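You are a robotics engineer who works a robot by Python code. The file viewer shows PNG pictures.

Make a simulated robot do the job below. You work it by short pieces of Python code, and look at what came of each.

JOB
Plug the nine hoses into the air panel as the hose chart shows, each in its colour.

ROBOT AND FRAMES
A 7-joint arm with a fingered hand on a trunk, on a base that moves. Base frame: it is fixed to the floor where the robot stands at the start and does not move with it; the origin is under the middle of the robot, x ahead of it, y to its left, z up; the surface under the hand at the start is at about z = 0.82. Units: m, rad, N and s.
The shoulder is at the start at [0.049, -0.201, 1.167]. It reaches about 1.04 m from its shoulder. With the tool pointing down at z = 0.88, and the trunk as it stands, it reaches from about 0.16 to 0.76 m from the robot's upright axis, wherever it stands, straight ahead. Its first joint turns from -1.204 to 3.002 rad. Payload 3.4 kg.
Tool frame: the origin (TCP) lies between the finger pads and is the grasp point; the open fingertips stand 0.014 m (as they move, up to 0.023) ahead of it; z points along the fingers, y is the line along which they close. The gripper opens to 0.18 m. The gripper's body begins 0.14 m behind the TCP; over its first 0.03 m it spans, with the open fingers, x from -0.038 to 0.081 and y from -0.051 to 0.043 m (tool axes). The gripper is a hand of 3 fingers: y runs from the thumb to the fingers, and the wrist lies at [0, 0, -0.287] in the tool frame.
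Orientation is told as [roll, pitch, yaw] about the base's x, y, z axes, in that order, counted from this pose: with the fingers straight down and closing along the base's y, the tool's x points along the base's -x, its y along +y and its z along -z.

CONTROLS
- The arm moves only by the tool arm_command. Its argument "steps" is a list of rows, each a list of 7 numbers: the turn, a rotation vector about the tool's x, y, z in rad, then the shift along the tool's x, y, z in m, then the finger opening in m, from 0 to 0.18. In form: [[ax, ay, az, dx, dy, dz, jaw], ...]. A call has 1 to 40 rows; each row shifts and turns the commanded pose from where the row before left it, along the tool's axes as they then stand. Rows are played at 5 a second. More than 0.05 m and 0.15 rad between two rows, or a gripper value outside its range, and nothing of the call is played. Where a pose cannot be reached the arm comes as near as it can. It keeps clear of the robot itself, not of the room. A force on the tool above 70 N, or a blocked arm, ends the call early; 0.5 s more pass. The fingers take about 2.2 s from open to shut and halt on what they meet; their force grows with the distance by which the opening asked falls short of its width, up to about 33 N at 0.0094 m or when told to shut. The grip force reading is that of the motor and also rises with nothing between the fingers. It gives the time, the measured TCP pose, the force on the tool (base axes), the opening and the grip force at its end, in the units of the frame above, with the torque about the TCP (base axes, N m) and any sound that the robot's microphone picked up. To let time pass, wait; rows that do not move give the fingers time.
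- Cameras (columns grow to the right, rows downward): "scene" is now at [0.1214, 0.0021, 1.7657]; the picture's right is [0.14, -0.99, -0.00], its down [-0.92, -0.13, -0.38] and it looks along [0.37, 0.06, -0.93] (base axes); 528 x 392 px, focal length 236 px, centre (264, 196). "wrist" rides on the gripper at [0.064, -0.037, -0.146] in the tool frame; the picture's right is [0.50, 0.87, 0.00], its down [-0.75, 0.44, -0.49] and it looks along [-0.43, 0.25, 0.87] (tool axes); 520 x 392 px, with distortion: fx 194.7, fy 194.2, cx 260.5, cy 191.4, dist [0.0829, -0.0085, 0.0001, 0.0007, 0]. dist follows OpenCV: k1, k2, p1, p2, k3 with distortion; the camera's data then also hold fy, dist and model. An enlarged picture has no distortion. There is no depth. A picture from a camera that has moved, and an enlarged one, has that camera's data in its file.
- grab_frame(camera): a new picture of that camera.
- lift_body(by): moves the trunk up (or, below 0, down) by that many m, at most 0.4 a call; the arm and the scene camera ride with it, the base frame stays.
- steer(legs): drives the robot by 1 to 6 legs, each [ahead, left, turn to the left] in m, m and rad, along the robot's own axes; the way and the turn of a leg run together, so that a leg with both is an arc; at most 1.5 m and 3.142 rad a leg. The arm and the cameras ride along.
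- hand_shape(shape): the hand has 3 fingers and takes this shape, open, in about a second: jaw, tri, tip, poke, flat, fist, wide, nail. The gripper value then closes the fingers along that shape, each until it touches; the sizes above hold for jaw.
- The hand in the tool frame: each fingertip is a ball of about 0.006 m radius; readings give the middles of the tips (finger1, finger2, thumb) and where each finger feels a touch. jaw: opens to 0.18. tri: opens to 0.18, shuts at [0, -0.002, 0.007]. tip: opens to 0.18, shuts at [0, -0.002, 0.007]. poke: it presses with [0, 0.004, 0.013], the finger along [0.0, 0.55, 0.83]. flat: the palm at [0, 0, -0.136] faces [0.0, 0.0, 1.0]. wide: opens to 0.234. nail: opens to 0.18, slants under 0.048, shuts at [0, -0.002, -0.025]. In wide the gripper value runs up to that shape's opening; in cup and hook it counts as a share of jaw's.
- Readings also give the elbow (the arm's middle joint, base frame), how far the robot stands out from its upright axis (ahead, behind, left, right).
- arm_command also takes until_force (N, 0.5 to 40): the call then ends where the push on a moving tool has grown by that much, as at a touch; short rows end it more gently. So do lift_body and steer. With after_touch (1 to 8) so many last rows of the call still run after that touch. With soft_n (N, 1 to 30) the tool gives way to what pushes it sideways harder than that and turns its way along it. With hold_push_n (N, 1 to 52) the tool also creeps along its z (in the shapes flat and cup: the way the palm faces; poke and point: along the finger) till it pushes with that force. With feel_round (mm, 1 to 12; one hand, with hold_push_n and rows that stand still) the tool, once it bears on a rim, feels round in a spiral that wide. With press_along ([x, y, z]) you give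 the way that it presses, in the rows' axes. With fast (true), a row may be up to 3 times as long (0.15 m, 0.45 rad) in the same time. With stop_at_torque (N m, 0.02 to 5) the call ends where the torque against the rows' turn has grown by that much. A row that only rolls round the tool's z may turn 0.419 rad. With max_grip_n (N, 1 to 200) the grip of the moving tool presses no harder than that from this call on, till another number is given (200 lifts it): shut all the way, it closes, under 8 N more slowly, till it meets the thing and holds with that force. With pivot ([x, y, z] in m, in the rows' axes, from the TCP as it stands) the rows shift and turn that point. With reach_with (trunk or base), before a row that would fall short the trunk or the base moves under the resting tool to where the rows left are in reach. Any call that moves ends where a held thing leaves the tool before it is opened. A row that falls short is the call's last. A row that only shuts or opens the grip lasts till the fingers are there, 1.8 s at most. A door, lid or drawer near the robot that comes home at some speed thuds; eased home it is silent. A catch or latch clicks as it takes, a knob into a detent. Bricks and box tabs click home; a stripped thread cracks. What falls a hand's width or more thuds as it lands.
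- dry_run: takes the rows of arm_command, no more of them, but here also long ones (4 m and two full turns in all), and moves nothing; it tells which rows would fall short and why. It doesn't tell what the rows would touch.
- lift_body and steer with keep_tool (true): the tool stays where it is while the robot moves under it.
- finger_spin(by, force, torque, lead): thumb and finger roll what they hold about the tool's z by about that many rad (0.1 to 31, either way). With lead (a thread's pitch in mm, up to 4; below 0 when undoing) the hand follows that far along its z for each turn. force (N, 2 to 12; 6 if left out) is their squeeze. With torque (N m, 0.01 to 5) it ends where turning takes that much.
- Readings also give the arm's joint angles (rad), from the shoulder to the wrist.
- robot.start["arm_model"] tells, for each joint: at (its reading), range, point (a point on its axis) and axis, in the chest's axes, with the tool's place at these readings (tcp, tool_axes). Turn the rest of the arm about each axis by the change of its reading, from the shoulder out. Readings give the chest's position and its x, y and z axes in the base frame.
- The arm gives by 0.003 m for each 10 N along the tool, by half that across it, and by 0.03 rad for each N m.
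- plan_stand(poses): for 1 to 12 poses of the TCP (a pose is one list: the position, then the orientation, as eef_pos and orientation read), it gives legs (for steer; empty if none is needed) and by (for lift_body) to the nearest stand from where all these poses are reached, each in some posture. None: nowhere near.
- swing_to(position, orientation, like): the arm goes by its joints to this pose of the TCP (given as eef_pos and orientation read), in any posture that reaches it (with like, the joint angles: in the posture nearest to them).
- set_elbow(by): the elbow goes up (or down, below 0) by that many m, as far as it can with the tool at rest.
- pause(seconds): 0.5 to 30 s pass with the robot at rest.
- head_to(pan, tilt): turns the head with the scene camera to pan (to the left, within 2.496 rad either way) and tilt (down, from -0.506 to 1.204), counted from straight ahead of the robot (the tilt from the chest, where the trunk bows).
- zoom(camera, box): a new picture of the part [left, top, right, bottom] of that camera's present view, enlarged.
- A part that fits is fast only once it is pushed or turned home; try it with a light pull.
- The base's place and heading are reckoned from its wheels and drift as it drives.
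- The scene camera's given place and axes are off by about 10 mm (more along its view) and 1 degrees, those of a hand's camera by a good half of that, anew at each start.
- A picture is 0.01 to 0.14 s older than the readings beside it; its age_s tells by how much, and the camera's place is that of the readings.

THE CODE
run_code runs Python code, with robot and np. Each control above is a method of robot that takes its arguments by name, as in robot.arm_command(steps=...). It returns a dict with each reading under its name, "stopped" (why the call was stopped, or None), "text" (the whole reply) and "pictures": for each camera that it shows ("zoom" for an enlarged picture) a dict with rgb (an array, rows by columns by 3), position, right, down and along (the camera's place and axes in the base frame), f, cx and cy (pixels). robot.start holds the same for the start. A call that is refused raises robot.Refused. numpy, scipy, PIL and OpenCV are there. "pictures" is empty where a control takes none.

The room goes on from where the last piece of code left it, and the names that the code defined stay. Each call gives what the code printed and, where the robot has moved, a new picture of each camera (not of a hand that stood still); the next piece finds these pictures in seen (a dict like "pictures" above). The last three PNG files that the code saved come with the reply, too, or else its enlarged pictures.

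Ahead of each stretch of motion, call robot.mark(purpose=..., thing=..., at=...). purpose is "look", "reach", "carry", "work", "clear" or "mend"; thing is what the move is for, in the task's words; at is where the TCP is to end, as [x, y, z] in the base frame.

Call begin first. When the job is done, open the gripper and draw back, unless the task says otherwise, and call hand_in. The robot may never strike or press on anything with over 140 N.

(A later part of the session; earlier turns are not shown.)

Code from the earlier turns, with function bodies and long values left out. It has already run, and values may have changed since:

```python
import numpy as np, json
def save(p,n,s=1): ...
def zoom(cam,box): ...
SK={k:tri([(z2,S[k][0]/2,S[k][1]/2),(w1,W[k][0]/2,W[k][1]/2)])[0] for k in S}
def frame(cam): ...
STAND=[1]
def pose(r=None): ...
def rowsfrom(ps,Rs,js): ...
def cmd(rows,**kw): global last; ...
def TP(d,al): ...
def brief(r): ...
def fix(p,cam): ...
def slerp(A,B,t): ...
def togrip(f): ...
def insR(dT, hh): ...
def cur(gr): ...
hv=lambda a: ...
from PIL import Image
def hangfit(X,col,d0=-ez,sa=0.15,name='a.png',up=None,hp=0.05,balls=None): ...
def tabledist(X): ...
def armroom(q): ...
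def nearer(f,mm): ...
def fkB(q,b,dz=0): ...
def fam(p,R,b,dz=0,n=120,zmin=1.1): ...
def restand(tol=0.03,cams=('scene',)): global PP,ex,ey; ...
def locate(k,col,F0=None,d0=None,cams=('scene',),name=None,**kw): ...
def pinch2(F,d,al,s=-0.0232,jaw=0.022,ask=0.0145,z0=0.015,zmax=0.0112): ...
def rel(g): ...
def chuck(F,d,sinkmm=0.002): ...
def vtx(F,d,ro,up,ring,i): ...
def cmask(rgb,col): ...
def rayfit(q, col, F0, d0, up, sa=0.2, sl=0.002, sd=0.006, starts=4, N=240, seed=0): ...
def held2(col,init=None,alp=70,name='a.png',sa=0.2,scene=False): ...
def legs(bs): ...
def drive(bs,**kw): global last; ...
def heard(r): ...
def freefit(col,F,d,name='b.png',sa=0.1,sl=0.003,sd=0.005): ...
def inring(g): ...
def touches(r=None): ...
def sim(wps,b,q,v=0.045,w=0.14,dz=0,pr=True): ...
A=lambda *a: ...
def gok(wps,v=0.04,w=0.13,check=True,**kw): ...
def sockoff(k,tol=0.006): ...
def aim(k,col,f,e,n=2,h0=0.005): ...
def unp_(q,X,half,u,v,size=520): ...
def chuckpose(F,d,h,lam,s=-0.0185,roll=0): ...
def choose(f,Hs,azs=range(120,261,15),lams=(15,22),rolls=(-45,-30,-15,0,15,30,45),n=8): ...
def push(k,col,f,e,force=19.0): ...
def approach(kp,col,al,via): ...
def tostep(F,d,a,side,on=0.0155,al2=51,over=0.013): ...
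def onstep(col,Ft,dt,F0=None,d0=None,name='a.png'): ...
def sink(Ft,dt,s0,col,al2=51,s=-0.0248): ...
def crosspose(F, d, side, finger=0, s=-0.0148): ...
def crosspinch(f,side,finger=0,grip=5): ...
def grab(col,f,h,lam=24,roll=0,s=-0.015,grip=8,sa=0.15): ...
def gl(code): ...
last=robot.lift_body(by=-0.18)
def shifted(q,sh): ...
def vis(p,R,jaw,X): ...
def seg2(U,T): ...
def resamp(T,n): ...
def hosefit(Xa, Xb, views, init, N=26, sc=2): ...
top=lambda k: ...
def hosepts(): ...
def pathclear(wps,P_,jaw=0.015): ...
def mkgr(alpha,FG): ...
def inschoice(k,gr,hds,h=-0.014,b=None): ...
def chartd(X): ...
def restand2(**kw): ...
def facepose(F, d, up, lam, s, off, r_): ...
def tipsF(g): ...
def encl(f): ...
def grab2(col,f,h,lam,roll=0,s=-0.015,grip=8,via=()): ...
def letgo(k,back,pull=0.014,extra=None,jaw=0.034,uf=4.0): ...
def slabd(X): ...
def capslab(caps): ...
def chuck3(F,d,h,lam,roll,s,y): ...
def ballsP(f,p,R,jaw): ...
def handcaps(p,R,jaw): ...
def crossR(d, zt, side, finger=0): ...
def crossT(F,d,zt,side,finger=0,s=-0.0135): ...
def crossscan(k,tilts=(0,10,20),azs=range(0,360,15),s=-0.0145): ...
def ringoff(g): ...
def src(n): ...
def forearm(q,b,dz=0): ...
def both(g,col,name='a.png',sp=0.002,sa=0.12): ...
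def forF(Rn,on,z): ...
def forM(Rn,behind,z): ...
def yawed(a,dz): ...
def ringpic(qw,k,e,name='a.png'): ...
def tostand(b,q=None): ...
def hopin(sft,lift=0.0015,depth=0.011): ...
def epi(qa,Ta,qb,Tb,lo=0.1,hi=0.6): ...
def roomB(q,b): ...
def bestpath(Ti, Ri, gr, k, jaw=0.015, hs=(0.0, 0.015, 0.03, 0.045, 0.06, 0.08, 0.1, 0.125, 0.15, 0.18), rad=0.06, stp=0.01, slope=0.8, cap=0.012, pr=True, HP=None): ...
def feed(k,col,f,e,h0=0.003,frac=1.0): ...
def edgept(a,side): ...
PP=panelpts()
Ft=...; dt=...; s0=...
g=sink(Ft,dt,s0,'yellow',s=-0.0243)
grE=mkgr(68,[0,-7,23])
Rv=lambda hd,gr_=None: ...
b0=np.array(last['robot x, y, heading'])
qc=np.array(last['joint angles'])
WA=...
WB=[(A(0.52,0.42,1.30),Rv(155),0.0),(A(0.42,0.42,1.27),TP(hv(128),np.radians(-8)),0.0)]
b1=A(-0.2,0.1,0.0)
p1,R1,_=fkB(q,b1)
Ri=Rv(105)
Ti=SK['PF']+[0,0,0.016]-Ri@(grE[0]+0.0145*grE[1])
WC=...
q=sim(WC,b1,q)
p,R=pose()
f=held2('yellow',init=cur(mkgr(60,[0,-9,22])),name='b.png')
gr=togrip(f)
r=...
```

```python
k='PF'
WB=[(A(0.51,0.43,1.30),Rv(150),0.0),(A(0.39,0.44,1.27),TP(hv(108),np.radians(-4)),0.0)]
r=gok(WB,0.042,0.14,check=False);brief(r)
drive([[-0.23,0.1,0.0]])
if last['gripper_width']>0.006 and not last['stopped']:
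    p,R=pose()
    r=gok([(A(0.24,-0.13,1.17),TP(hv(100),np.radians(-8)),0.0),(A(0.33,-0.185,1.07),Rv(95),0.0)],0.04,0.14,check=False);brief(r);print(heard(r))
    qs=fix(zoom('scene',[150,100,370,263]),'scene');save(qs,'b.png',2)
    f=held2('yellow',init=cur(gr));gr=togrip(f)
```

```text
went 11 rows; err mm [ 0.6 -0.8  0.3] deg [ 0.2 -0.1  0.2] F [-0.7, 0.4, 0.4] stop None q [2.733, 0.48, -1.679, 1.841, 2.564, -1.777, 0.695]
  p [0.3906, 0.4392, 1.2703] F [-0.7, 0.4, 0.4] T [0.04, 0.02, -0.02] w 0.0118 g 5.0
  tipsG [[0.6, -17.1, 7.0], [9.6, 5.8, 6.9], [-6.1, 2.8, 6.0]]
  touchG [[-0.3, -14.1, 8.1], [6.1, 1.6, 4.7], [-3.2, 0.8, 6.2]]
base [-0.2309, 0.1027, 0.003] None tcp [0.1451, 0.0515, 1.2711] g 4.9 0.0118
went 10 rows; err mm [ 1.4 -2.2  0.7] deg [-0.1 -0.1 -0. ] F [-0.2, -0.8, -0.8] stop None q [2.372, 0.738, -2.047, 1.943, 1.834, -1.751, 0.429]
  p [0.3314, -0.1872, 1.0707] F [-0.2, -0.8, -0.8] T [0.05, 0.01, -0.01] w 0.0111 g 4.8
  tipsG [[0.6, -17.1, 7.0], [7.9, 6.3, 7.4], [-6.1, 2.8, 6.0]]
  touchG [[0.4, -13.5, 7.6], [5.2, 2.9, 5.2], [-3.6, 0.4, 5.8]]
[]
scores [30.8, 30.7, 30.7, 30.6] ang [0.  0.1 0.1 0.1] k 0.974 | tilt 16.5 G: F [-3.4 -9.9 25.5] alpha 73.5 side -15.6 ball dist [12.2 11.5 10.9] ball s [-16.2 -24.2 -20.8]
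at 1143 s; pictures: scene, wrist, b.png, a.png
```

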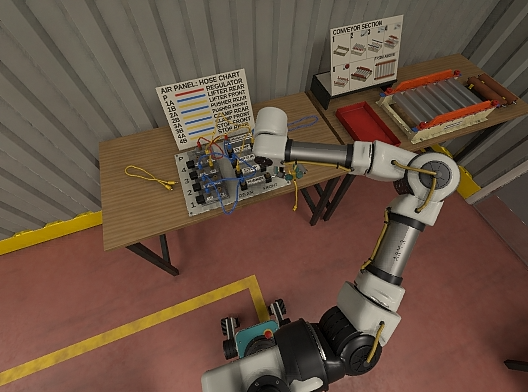

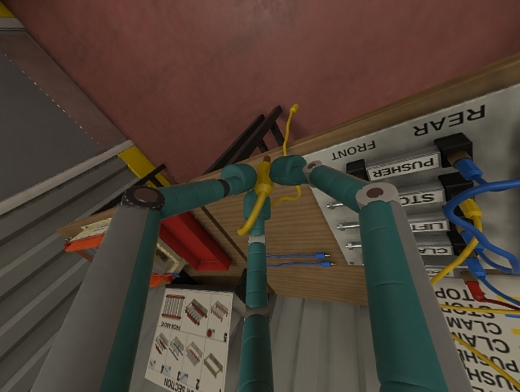

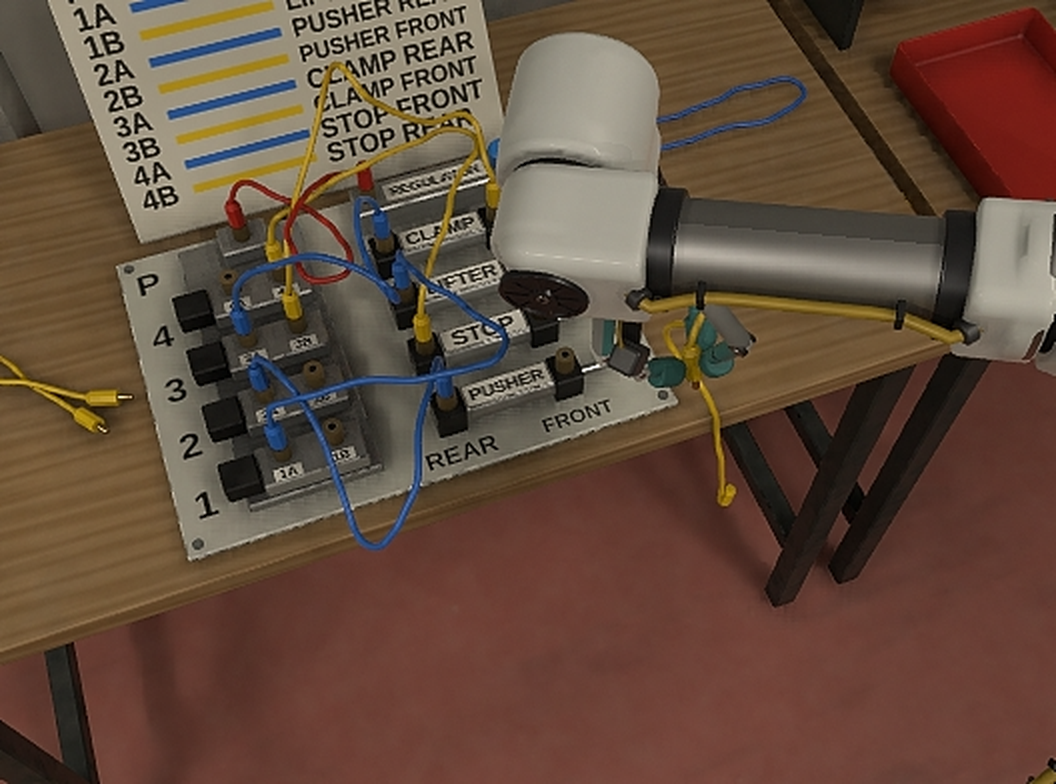

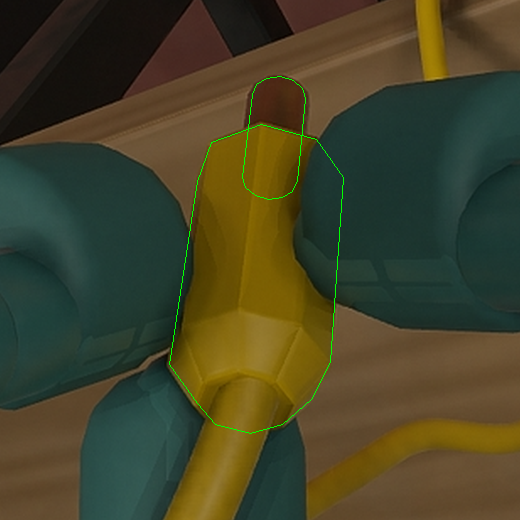

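```python
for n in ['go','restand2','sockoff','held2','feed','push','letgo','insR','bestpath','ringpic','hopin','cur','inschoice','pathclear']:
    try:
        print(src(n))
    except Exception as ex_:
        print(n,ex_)
print(pose(),k,gr)
```

```text
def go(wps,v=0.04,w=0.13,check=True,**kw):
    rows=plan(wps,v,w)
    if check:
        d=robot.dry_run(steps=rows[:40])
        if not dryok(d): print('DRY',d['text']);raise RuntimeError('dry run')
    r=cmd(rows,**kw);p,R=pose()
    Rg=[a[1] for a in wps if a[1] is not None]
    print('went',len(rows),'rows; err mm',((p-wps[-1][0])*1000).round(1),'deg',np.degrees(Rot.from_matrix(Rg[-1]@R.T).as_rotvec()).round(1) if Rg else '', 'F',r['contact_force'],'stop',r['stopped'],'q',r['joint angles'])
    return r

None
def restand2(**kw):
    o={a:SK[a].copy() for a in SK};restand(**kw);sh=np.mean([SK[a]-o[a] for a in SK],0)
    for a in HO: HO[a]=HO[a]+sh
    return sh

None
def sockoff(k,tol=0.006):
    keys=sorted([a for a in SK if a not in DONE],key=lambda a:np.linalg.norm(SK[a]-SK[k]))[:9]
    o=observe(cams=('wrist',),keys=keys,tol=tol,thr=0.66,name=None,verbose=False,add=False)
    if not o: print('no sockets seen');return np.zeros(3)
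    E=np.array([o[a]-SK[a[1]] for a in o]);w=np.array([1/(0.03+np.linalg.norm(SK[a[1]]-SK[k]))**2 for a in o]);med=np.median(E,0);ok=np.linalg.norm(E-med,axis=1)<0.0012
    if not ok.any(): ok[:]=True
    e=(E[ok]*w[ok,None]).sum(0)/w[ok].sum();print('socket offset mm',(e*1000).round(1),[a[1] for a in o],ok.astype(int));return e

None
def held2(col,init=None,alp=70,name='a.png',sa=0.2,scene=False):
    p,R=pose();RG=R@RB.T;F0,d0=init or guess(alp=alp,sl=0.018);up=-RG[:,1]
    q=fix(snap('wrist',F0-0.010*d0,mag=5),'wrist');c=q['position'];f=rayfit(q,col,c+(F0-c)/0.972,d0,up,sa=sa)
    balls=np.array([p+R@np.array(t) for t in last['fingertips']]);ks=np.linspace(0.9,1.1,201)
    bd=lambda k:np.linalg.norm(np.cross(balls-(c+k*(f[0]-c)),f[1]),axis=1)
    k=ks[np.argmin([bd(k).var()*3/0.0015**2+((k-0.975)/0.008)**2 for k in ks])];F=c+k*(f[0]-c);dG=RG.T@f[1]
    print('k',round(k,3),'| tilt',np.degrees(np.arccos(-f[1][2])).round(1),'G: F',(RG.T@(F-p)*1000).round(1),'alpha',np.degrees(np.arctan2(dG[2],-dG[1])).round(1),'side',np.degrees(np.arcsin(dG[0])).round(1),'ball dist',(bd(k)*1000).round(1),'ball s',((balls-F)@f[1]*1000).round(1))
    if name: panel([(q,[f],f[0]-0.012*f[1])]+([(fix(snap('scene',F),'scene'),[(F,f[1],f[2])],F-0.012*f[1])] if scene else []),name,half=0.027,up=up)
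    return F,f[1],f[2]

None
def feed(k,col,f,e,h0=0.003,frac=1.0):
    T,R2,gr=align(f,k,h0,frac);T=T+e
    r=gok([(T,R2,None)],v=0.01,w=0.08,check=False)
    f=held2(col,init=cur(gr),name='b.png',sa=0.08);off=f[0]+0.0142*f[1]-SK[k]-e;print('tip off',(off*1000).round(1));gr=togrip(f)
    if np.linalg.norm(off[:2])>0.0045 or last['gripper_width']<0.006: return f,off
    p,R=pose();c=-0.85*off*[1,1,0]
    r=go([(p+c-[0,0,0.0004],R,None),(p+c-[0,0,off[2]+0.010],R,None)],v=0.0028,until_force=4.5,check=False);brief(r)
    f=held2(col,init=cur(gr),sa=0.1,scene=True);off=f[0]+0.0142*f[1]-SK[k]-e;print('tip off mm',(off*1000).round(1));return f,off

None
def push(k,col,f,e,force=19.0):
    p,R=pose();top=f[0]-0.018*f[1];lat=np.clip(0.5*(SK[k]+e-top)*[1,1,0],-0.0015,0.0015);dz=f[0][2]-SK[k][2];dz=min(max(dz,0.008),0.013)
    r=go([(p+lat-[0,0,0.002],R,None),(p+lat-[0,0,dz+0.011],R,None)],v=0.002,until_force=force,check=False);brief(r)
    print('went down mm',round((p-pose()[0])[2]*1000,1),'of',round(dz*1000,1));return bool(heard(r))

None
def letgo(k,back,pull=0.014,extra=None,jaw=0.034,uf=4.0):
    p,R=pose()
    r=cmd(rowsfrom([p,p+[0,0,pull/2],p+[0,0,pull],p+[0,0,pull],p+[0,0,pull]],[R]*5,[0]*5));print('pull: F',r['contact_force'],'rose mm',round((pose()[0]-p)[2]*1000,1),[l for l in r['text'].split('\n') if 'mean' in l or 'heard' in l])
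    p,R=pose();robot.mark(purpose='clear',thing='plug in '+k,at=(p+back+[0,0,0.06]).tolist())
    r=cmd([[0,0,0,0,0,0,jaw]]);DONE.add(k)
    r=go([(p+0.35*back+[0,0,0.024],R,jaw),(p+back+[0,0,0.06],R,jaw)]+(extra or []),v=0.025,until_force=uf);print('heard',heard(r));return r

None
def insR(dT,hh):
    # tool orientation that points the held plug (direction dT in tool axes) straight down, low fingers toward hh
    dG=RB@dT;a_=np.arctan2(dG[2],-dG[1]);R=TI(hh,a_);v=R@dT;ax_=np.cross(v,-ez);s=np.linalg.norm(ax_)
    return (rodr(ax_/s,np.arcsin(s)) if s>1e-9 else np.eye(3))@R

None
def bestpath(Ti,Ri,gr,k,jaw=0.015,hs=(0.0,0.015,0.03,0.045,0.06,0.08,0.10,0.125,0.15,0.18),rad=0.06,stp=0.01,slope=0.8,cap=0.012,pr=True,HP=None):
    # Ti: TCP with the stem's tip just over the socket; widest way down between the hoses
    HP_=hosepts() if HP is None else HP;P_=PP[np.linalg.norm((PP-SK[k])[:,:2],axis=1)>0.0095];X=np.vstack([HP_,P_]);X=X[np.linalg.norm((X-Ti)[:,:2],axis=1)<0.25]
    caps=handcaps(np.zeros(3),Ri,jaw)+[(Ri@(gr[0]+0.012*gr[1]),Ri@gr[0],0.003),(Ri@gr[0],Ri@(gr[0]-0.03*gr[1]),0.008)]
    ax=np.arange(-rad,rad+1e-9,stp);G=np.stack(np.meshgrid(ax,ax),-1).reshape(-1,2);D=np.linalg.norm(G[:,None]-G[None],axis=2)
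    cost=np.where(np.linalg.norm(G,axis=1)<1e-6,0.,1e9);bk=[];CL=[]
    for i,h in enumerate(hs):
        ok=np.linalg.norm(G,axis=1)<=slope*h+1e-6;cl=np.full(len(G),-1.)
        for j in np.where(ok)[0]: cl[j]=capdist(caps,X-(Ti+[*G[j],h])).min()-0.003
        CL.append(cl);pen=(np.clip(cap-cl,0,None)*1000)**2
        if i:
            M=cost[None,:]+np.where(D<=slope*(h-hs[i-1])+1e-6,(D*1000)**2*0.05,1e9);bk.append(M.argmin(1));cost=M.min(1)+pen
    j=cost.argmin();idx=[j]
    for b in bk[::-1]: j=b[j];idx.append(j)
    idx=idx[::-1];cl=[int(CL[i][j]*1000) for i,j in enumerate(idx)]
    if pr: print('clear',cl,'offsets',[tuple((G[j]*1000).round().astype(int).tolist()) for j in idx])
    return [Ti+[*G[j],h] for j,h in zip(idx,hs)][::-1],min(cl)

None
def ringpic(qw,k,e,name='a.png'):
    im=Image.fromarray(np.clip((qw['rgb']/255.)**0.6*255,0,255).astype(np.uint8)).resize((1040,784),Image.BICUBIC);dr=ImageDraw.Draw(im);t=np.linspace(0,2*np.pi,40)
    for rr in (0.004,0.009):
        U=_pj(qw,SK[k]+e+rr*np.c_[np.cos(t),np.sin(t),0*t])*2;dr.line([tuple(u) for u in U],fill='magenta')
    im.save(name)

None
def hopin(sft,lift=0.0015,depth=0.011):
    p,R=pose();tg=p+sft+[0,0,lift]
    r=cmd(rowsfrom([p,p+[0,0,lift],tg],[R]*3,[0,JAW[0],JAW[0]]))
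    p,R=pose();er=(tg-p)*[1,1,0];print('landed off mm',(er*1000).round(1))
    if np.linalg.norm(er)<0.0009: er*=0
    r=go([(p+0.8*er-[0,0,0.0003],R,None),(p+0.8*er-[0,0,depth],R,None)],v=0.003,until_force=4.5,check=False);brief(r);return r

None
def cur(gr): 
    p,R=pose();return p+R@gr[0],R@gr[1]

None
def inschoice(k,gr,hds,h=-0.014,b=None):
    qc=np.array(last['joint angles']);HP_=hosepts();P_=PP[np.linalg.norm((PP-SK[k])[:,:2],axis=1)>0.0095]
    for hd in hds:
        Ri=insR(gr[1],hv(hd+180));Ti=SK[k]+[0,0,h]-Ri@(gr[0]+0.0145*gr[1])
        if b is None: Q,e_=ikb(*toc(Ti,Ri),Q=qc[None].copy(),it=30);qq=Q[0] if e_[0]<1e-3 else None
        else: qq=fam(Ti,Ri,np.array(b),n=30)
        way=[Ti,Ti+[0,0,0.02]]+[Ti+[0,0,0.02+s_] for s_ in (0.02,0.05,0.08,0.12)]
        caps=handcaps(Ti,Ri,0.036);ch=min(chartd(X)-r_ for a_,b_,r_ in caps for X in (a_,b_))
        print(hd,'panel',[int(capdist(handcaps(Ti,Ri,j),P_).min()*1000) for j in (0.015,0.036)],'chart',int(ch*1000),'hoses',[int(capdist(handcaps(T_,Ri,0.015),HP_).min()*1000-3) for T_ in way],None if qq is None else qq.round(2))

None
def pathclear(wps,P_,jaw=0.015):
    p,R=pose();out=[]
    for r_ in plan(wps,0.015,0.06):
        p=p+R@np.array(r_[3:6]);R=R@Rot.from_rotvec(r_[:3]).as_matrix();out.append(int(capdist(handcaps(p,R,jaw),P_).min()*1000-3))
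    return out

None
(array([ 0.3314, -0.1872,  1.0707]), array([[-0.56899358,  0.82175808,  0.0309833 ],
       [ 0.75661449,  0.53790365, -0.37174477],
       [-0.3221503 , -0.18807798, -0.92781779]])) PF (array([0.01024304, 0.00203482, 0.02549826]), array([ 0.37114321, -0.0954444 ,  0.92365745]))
at 1143 s; pictures: none, as the robot has not moved
```

```python
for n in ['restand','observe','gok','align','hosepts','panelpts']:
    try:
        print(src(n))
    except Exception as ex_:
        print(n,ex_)
print({a:SK[a].round(4).tolist() for a in SK})
print(STAND if 'STAND' in globals() else None)
Image.fromarray(seen['scene']['rgb']).resize((1056,784),Image.BICUBIC).save('a.png')
Image.fromarray(seen['wrist']['rgb']).resize((1040,784),Image.BICUBIC).save('b.png')
```

```text
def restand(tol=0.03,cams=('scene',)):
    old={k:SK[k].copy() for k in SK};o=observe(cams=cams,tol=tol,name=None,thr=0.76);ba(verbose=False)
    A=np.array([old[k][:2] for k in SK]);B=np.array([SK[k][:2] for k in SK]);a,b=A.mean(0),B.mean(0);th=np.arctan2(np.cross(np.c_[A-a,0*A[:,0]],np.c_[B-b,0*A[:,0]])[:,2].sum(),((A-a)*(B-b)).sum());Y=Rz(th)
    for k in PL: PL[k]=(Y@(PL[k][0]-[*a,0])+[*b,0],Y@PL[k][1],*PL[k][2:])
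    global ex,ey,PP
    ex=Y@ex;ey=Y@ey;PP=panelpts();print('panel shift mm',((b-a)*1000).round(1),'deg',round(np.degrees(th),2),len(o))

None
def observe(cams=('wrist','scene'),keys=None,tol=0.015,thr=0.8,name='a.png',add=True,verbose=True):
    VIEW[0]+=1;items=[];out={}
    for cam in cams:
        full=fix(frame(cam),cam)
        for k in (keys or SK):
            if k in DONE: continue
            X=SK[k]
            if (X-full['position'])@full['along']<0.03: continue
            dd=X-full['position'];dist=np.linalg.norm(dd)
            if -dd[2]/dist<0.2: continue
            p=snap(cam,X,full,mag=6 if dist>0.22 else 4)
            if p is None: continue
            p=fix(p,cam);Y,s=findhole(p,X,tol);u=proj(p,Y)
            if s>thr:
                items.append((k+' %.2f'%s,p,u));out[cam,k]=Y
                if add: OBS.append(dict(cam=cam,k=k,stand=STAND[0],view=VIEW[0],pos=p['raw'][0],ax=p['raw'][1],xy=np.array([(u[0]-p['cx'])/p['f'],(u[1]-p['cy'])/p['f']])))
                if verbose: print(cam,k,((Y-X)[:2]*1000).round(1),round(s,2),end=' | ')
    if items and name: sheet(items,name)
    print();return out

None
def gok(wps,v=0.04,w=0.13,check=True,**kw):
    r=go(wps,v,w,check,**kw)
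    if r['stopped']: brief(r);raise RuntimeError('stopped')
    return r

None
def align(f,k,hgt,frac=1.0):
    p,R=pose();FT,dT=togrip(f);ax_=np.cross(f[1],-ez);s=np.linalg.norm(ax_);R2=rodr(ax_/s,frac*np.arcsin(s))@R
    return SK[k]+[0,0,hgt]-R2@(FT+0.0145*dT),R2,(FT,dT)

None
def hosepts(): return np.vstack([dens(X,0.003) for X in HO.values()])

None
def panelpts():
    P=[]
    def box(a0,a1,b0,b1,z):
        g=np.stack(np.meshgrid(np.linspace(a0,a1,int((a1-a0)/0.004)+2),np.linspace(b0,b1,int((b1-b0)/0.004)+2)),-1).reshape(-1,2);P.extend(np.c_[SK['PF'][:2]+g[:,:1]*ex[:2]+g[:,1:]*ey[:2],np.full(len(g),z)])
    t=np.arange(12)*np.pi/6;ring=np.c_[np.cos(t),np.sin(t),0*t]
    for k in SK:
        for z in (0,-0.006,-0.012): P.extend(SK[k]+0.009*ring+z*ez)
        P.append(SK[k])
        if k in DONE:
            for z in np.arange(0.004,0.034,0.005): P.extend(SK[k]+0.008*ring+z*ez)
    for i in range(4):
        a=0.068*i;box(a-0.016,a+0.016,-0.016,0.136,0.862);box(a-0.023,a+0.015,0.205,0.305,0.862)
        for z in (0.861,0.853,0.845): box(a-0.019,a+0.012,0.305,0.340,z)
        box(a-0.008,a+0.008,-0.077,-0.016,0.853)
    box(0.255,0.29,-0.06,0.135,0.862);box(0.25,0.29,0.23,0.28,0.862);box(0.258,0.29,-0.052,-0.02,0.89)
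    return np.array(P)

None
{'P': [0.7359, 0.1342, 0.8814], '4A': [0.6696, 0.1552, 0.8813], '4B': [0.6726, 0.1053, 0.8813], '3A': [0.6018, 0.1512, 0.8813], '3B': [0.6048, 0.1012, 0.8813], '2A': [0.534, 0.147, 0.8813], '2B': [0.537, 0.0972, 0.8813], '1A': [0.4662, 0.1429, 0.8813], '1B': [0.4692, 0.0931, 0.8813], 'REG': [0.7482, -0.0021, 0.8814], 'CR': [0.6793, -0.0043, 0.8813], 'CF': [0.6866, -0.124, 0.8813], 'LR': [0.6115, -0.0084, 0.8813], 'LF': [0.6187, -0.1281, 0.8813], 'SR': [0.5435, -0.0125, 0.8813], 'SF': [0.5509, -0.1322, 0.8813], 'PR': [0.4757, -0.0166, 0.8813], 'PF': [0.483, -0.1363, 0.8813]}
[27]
at 1143 s; pictures: a.png, b.png
```

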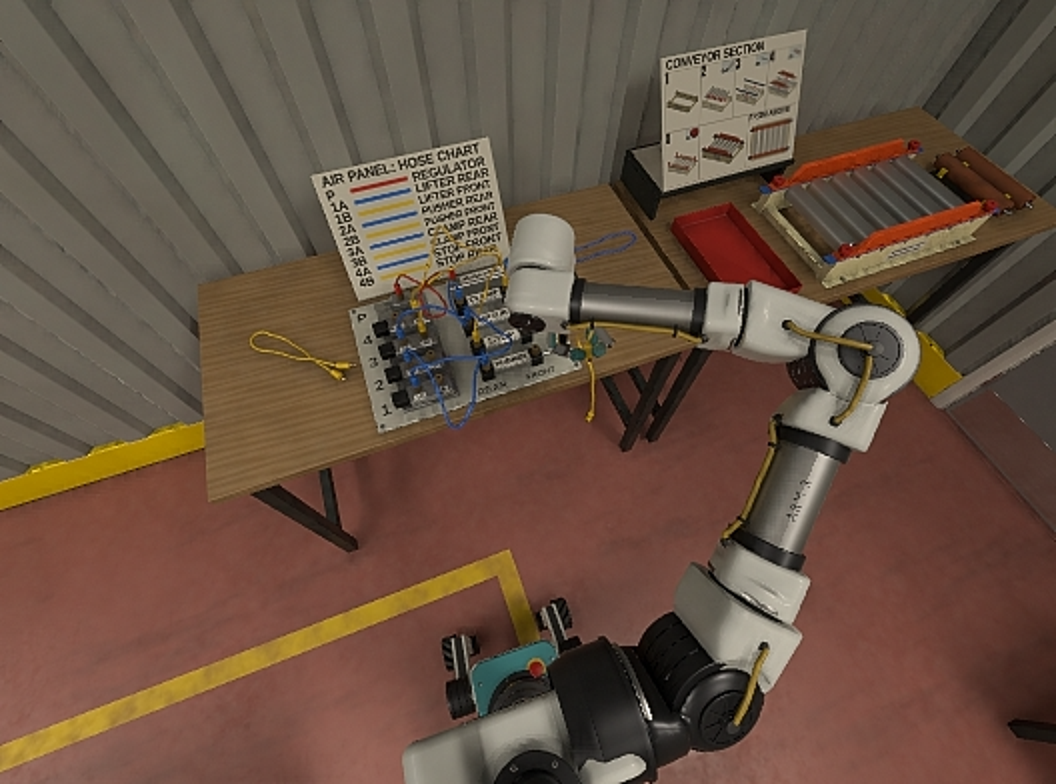

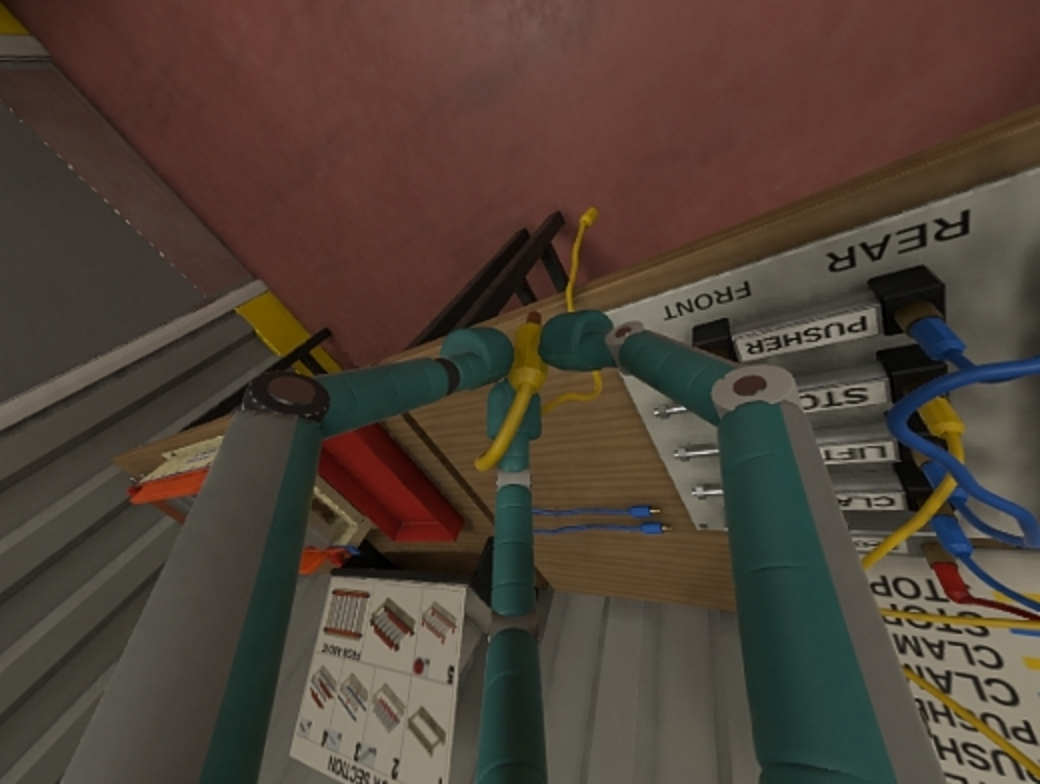

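```python
sh=restand2(cams=('scene','wrist'));print(sh)
f=held2('yellow',init=cur(gr));gr=togrip(f)
inschoice('PF',gr,[70,85,100,115])
print(SK['PF'])
```

```text
scene 4A [-1.6  0.9] 0.82 | scene 2B [-1.7  0.8] 0.81 | scene 1B [-1.7  0.8] 0.8 | 
rms mm 0.054 max 0.38 cal [[ 1.8 -4.3  5.7  6.5  3.7  3.4]
 [ 0.4  1.2  2.5 -3.9  9.7 -6.6]] sd wrist [0.3 0.3 0.6 0.5 0.5 0.7] stands [[  6.8 -11.1 -12.2]
 [  6.5  -8.4  -7.7]
 [  5.9  -8.   -7.9]
 [  6.1  -8.   -7.9]
 [  6.8  -9.1  -9.7]
 [  2.  -11.  -11.2]
 [ -1.3  -8.   -7.3]
 [  0.4  -8.9  -4.6]
 [  2.9 -10.2  -6.4]
 [  0.7  -8.4 -10.8]
 [ -1.4  -6.2  -6.3]
 [  0.7   0.2   2.4]
 [  0.6  -3.7  -1.9]
 [  0.9  -4.5  -1.8]
 [  1.7  -3.4  -0.6]
 [  1.1  -2.3  -0.4]
 [  2.7  -2.8   3.1]
 [  2.   -3.3   2.3]
 [  0.5  -3.5   0.5]
 [  2.7  -3.7   2.5]
 [  3.2  -5.6   1.2]
 [  3.   -1.9   7.6]
 [  1.7  -0.4   1. ]] sd sock [0.95 0.85 0.52]
panel shift mm [-1.7  0.6] deg -0.03 3
[-0.00167328  0.00055063 -0.00000263]
scores [32.5, 32.5, 32.4, 32.2] ang [0.  0.  0.  0.1] k 0.975 | tilt 16.5 G: F [ -3.4 -10.   25.6] alpha 73.5 side -15.5 ball dist [12.1 11.5 10.9] ball s [-16.3 -24.3 -20.9]
70 panel [25, 22] chart 319 hoses [-13, 4, 8, 24, 41, 62] [ 2.02  0.48 -2.15  1.57  1.57 -1.4   0.89]
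85 panel [25, 22] chart 315 hoses [-4, -2, 0, 16, 34, 59] [ 2.03  0.56 -2.14  1.69  1.47 -1.34  0.7 ]
100 panel [25, 22] chart 310 hoses [-4, -5, -5, 11, 30, 57] [ 2.03  0.65 -2.13  1.77  1.39 -1.27  0.48]
115 panel [25, 22] chart 307 hoses [9, 5, 1, 12, 30, 56] [ 2.02  0.73 -2.1   1.83  1.34 -1.19  0.22]
[ 0.48127224 -0.13569957  0.8812635 ]
at 1146 s; pictures: a.png
```

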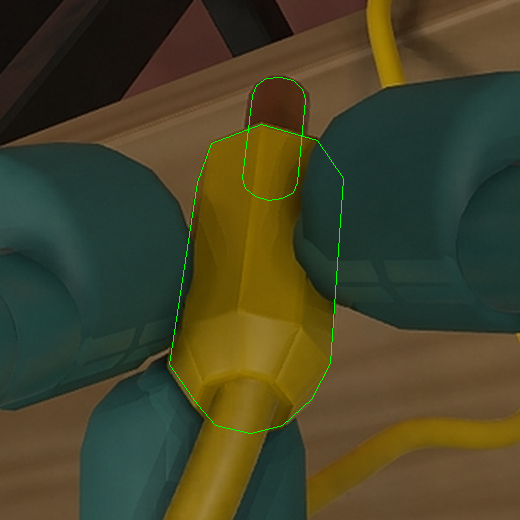

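```python
inschoice('PF',gr,[40,55,125,135,150,165,180])
```

```text
40 panel [25, 22] chart 302 hoses [-2, 3, 8, 23, 39, 59] [ 1.97  0.33 -2.15  1.27  1.78 -1.54  1.21]
55 panel [25, 22] chart 312 hoses [9, 16, 20, 35, 48, 65] [ 2.    0.4  -2.15  1.43  1.67 -1.47  1.06]
125 panel [25, 22] chart 306 hoses [21, 16, 11, 19, 33, 57] [ 2.01  0.78 -2.09  1.85  1.34 -1.14  0.03]
135 panel [25, 22] chart 306 hoses [34, 29, 23, 28, 38, 59] [ 2.    0.83 -2.07  1.85  1.35 -1.08 -0.18]
150 panel [25, 22] chart 307 hoses [53, 48, 43, 43, 48, 62] [ 1.99  0.87 -2.05  1.83  1.43 -1.01 -0.52]
165 panel [25, 22] chart 309 hoses [61, 63, 62, 58, 57, 65] [ 1.98  0.89 -2.02  1.78  1.57 -0.97 -0.9 ]
180 panel [25, 23] chart 313 hoses [56, 57, 60, 62, 63, 68] [ 1.96  0.89 -1.98  1.68  1.73 -0.99 -1.31]
at 1146 s; pictures: none, as the robot has not moved
```

```python
k='PF';hd=128
Ri=insR(gr[1],hv(hd+180));Ti=SK[k]+[0,0,0.009]-Ri@(gr[0]+0.0145*gr[1])
p,R=pose()
W=[(Ti+[-0.075,-0.03,0.075],slerp(R,Ri,0.6),None),(Ti+[-0.02,-0.012,0.03],Ri,None),(Ti,Ri,None)]
print(pathclear(W,hosepts()),pathclear(W,PP))
robot.mark(purpose='carry',thing='yellow hose plug to PUSHER FRONT',at=(Ti-[0,0,0.023]).tolist())
r=gok(W,v=0.025,w=0.1)
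f=held2('yellow',init=cur(gr));gr=togrip(f);e=sockoff(k,0.008)
print('tip off',((f[0]+0.0142*f[1]-SK[k]-e)*1000).round(1))
ringpic(fix(frame('wrist'),'wrist'),k,e,'b.png')
```

```text
[113, 103, 94, 84, 75, 67, 59, 52, 45, 38, 32, 27, 22, 19] [201, 186, 172, 158, 144, 130, 116, 103, 90, 77, 64, 51, 39, 26]
went 9 rows; err mm [-0.3 -2.3  0.8] deg [0.4 0.2 0.4] F [0.2, 0.0, -0.5] stop None q [2.073, 0.791, -2.094, 1.869, 1.381, -1.15, -0.03]
scores [26.5, 26.5, 26.4, 25.5] ang [0.  0.1 0.1 0. ] k 0.971 | tilt 13.2 G: F [ 1.4 -9.1 26.8] alpha 75.9 side -2.5 ball dist [13.  11.3 11.1] ball s [-16.9 -24.3 -21.9]

socket offset mm [1.3 0.3 0. ] ['PF', '2B'] [1 1]
tip off [ 6.   0.7 10.8]
at 1151 s; pictures: scene, wrist, a.png, b.png
```

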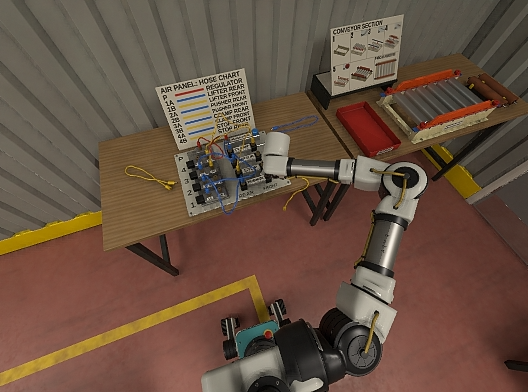

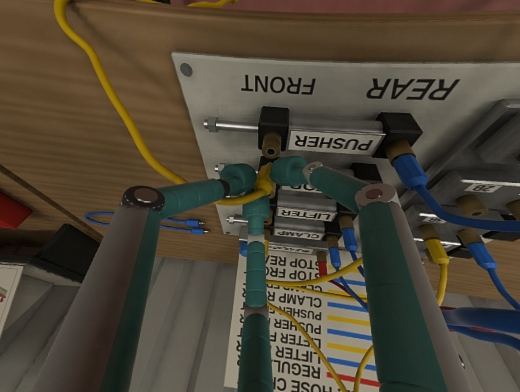

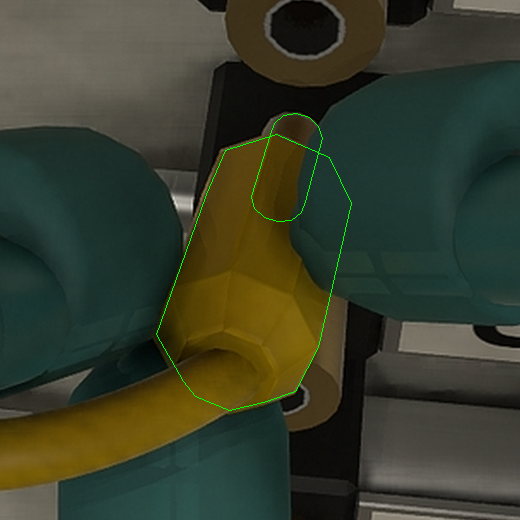

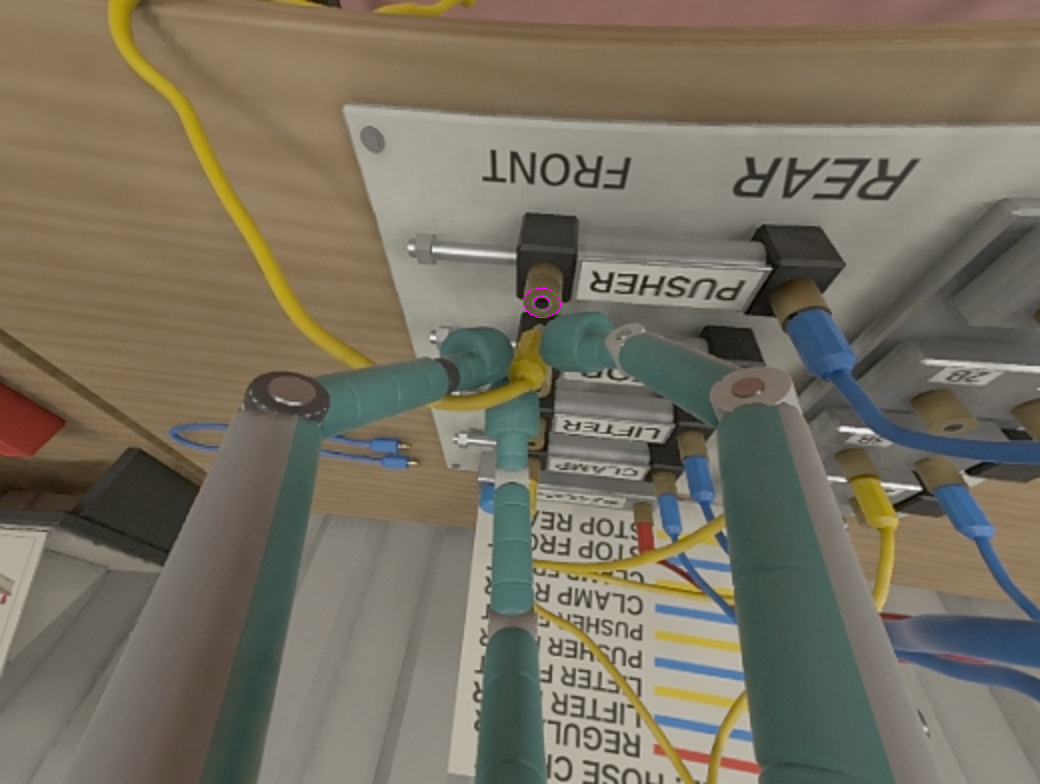

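```python
f,off=feed(k,'yellow',f,e)
```

```text
went 3 rows; err mm [-1.3  2.2  0.1] deg [-0.2 -0.3 -0.1] F [-0.2, -0.1, -0.1] stop None q [2.042, 0.613, -2.063, 1.623, 1.618, -1.326, -0.213]
scores [30.1, 30.1, 30.0, 29.7] ang [0.  0.  0.1 0.1] k 0.974 | tilt 3.2 G: F [ 2.  -9.6 25.2] alpha 76.6 side 0.8 ball dist [12.  11.6 11.4] ball s [-15.7 -21.  -20.8]
tip off [-0.8  3.6  4.9]
went 7 rows; err mm [0.6 1.  4. ] deg [0. 0. 0.] F [-0.6, 0.4, -2.4] stop stopped in row 7: the force on the tool changed by as much as was asked; the commanded pose now lies on the row's line, as far along as the tool got q [1.997, 0.613, -2.061, 1.609, 1.592, -1.309, -0.213]
  p [0.4819, -0.1388, 0.9161] F [-0.6, 0.4, -2.4] T [0.03, 0.01, -0.02] w 0.0092 g 6.6
  tipsG [[1.1, -17.6, 7.2], [5.0, 5.4, 7.3], [-6.1, 3.3, 7.0]]
  touchG [[0.4, -14.2, 8.1], [3.8, 2.1, 5.9], [-3.1, 0.6, 6.1]]
  > stopped in row 7: the force on the tool changed by as much as was asked; the commanded pose now lies on the row's line, as far along as the tool got
scores [32.4, 31.8, 31.7, 31.6] ang [0.  0.1 0.1 0.1] k 0.972 | tilt 1.7 G: F [ 0.4 -9.9 24.7] alpha 75.0 side -3.6 ball dist [12.  10.8 11.2] ball s [-15.  -21.1 -20.1]
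tip off mm [-2.2  0.5 -5.7]
at 1155 s; pictures: scene, wrist, b.png, a.png
```

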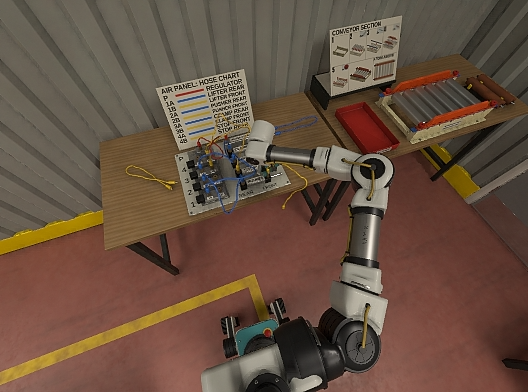

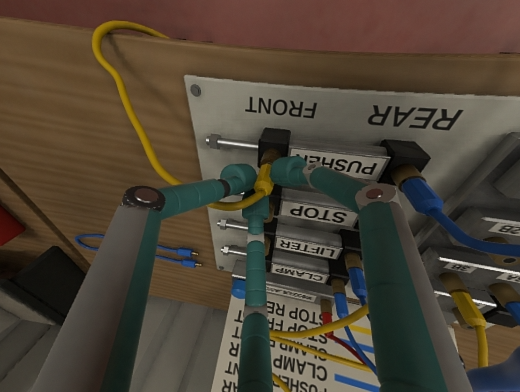

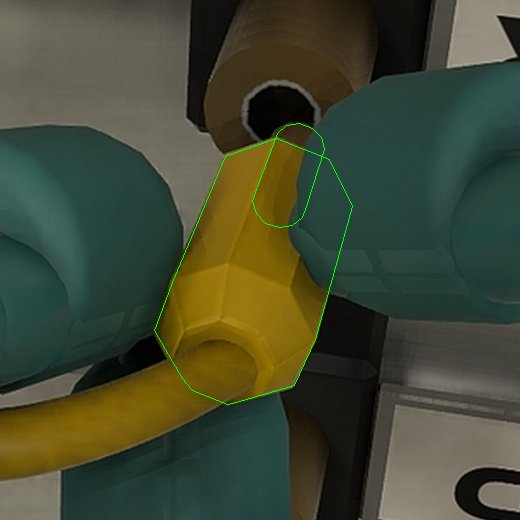

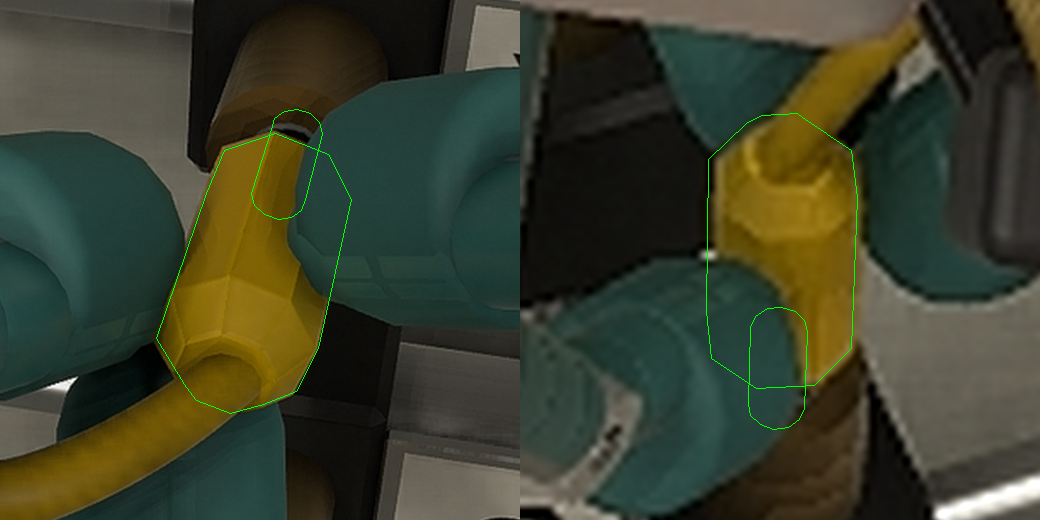

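```python
robot.mark(purpose='work',thing='yellow plug into PUSHER FRONT',at=(pose()[0]-[0,0,0.009]).tolist())
ok=push(k,'yellow',f,e);print(ok)
f=held2('yellow',init=cur(gr),sa=0.1,scene=True);print('tip off',((f[0]+0.0142*f[1]-SK[k]-e)*1000).round(1))
```

```text
went 10 rows; err mm [ 1.4 -0.3  8.1] deg [-0.   0.3 -0. ] F [-2.3, -1.0, 12.5] stop None q [1.974, 0.613, -2.059, 1.602, 1.571, -1.293, -0.209]
  p [0.4839, -0.1393, 0.9047] F [-2.3, -1.0, 12.5] T [0.08, 0.09, 0.0] w 0.0103 g 6.5
  tipsG [[0.3, -16.9, 6.2], [5.6, 5.5, 5.6], [-6.1, 3.3, 7.0]]
  touchG [[-0.3, -14.1, 7.0], [4.7, 2.3, 4.8], [-2.9, 1.3, 6.9]]
  > heard: snap
went down mm 11.4 of 8.5
True
scores [25.6, 25.5, 25.4, 24.3] ang [0.  0.1 0.5 5.8] k 0.978 | tilt 2.4 G: F [ -0.1 -10.2  21.2] alpha 74.5 side -4.5 ball dist [10.4 11.8 11.8] ball s [-12.6 -19.6 -16.7]
tip off [ -1.4   0.6 -13.7]
at 1157 s; pictures: scene, wrist, a.png
```

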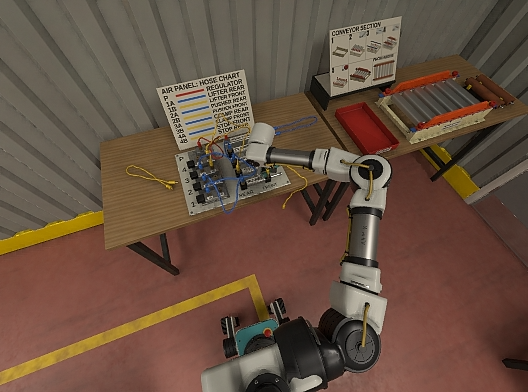

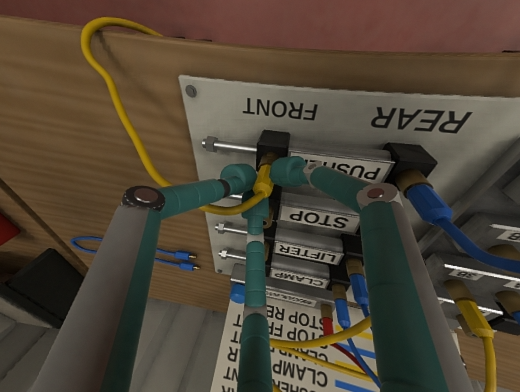

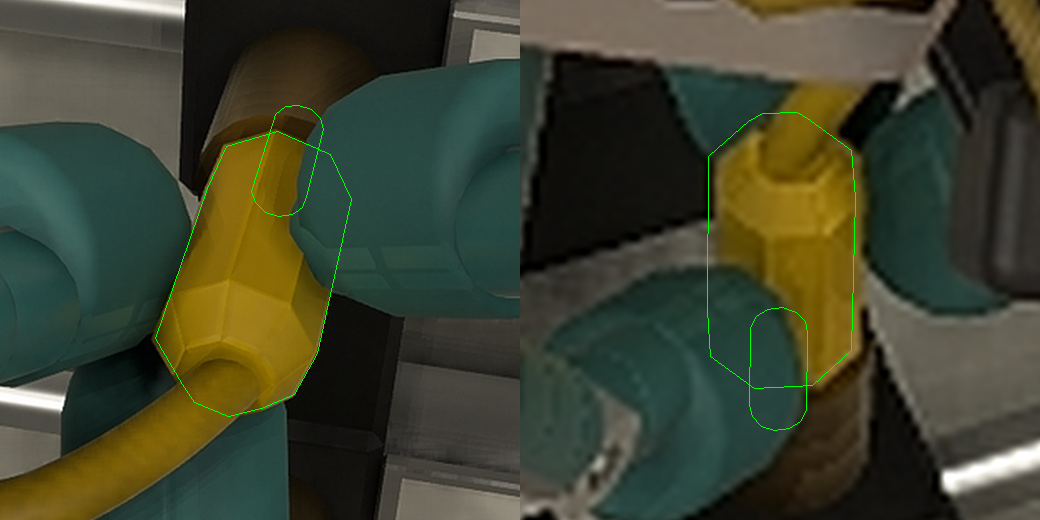

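```python
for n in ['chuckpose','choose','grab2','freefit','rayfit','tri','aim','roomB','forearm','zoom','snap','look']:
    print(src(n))
q=robot.zoom(camera='scene',box=[255,150,335,230])['pictures']['zoom']
Image.fromarray(q['rgb']).save('a.png')
```

```text
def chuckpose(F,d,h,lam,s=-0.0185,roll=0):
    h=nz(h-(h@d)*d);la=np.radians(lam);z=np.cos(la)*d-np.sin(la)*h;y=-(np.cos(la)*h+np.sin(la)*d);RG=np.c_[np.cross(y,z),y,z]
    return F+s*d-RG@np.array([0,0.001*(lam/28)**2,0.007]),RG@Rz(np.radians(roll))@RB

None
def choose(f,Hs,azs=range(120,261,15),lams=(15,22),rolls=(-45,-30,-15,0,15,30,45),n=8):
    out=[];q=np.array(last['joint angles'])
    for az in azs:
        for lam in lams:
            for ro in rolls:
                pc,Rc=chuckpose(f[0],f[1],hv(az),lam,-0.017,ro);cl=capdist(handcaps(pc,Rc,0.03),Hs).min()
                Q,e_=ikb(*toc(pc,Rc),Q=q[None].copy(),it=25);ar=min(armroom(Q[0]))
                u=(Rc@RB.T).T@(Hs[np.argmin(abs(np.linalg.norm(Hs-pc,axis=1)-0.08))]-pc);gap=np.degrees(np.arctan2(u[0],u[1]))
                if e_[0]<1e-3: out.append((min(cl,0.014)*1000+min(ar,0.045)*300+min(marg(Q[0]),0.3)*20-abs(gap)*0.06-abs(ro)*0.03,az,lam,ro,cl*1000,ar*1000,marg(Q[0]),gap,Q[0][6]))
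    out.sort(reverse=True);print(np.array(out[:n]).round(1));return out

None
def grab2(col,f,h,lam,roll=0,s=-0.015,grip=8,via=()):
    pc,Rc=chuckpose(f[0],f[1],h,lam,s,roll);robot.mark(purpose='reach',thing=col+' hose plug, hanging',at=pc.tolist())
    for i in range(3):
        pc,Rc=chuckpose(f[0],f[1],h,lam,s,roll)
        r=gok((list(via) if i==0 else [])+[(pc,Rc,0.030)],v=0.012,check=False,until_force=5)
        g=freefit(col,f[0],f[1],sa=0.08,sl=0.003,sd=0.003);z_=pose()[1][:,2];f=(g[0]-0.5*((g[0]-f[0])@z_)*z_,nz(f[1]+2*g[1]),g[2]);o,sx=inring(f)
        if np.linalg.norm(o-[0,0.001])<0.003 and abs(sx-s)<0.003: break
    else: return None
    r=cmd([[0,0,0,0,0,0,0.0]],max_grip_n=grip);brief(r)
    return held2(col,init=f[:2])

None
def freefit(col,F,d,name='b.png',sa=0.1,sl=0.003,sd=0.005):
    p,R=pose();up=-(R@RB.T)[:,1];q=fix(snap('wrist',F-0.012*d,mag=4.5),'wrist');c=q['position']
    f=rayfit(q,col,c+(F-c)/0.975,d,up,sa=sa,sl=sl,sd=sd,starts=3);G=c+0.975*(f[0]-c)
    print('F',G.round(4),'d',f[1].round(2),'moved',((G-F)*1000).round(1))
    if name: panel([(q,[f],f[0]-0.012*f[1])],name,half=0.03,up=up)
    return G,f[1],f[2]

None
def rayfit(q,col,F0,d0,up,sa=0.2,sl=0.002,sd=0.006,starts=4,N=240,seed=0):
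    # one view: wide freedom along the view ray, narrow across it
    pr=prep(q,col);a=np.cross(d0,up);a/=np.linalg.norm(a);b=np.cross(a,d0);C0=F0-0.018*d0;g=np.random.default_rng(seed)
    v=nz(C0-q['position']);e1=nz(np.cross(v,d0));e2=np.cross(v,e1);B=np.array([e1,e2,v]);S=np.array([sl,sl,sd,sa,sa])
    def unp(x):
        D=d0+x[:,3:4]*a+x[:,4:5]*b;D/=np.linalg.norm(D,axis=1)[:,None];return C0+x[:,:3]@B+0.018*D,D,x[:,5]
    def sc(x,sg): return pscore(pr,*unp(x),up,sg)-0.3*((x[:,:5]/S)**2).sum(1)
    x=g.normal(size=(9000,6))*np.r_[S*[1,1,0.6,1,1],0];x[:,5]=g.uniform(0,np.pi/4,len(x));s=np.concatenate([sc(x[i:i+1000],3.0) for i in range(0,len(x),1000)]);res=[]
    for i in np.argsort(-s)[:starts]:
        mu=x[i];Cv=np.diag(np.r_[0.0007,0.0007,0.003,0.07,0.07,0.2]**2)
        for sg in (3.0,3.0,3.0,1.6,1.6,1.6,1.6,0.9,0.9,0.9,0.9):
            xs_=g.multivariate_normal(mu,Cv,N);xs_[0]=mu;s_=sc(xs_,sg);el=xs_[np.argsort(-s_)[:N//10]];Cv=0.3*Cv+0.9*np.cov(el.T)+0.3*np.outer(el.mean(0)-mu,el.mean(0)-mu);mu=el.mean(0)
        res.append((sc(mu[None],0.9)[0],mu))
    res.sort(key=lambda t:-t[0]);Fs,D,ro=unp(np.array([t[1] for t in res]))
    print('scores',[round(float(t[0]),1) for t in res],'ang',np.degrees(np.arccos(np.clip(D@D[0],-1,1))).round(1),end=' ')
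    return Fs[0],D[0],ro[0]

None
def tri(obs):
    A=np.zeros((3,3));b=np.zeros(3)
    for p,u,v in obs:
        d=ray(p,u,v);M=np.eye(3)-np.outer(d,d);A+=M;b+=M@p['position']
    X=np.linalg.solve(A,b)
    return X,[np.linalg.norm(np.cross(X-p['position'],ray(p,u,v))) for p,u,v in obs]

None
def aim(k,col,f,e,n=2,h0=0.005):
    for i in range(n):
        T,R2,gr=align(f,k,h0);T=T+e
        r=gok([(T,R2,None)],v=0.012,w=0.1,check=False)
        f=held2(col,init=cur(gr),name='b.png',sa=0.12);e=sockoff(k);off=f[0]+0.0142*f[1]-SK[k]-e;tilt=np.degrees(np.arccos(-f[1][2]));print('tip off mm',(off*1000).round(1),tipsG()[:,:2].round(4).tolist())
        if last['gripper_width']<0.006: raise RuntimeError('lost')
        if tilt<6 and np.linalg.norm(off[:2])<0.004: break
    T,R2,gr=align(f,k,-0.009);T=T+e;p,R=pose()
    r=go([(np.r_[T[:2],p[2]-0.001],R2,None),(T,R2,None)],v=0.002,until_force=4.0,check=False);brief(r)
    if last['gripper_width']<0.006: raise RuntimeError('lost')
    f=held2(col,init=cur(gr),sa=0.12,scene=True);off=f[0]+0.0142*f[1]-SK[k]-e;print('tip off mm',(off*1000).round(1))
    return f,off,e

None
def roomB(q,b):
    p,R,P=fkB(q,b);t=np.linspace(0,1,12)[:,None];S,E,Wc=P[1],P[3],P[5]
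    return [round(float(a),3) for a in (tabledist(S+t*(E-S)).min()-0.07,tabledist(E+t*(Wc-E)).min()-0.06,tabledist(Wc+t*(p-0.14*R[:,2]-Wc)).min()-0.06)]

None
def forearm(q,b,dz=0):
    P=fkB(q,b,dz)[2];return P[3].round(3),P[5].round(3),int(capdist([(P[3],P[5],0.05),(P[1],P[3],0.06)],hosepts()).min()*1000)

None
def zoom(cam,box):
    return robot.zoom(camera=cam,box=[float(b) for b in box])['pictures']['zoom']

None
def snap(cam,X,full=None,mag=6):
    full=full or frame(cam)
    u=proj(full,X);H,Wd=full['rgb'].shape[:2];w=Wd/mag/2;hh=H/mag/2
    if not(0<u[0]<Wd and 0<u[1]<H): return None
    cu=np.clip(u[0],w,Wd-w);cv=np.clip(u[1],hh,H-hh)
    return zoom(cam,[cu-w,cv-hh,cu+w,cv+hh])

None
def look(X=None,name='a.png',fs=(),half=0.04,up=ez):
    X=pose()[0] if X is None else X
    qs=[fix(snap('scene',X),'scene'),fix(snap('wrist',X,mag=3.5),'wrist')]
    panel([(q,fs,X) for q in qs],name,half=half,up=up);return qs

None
at 1157 s; pictures: a.png
```

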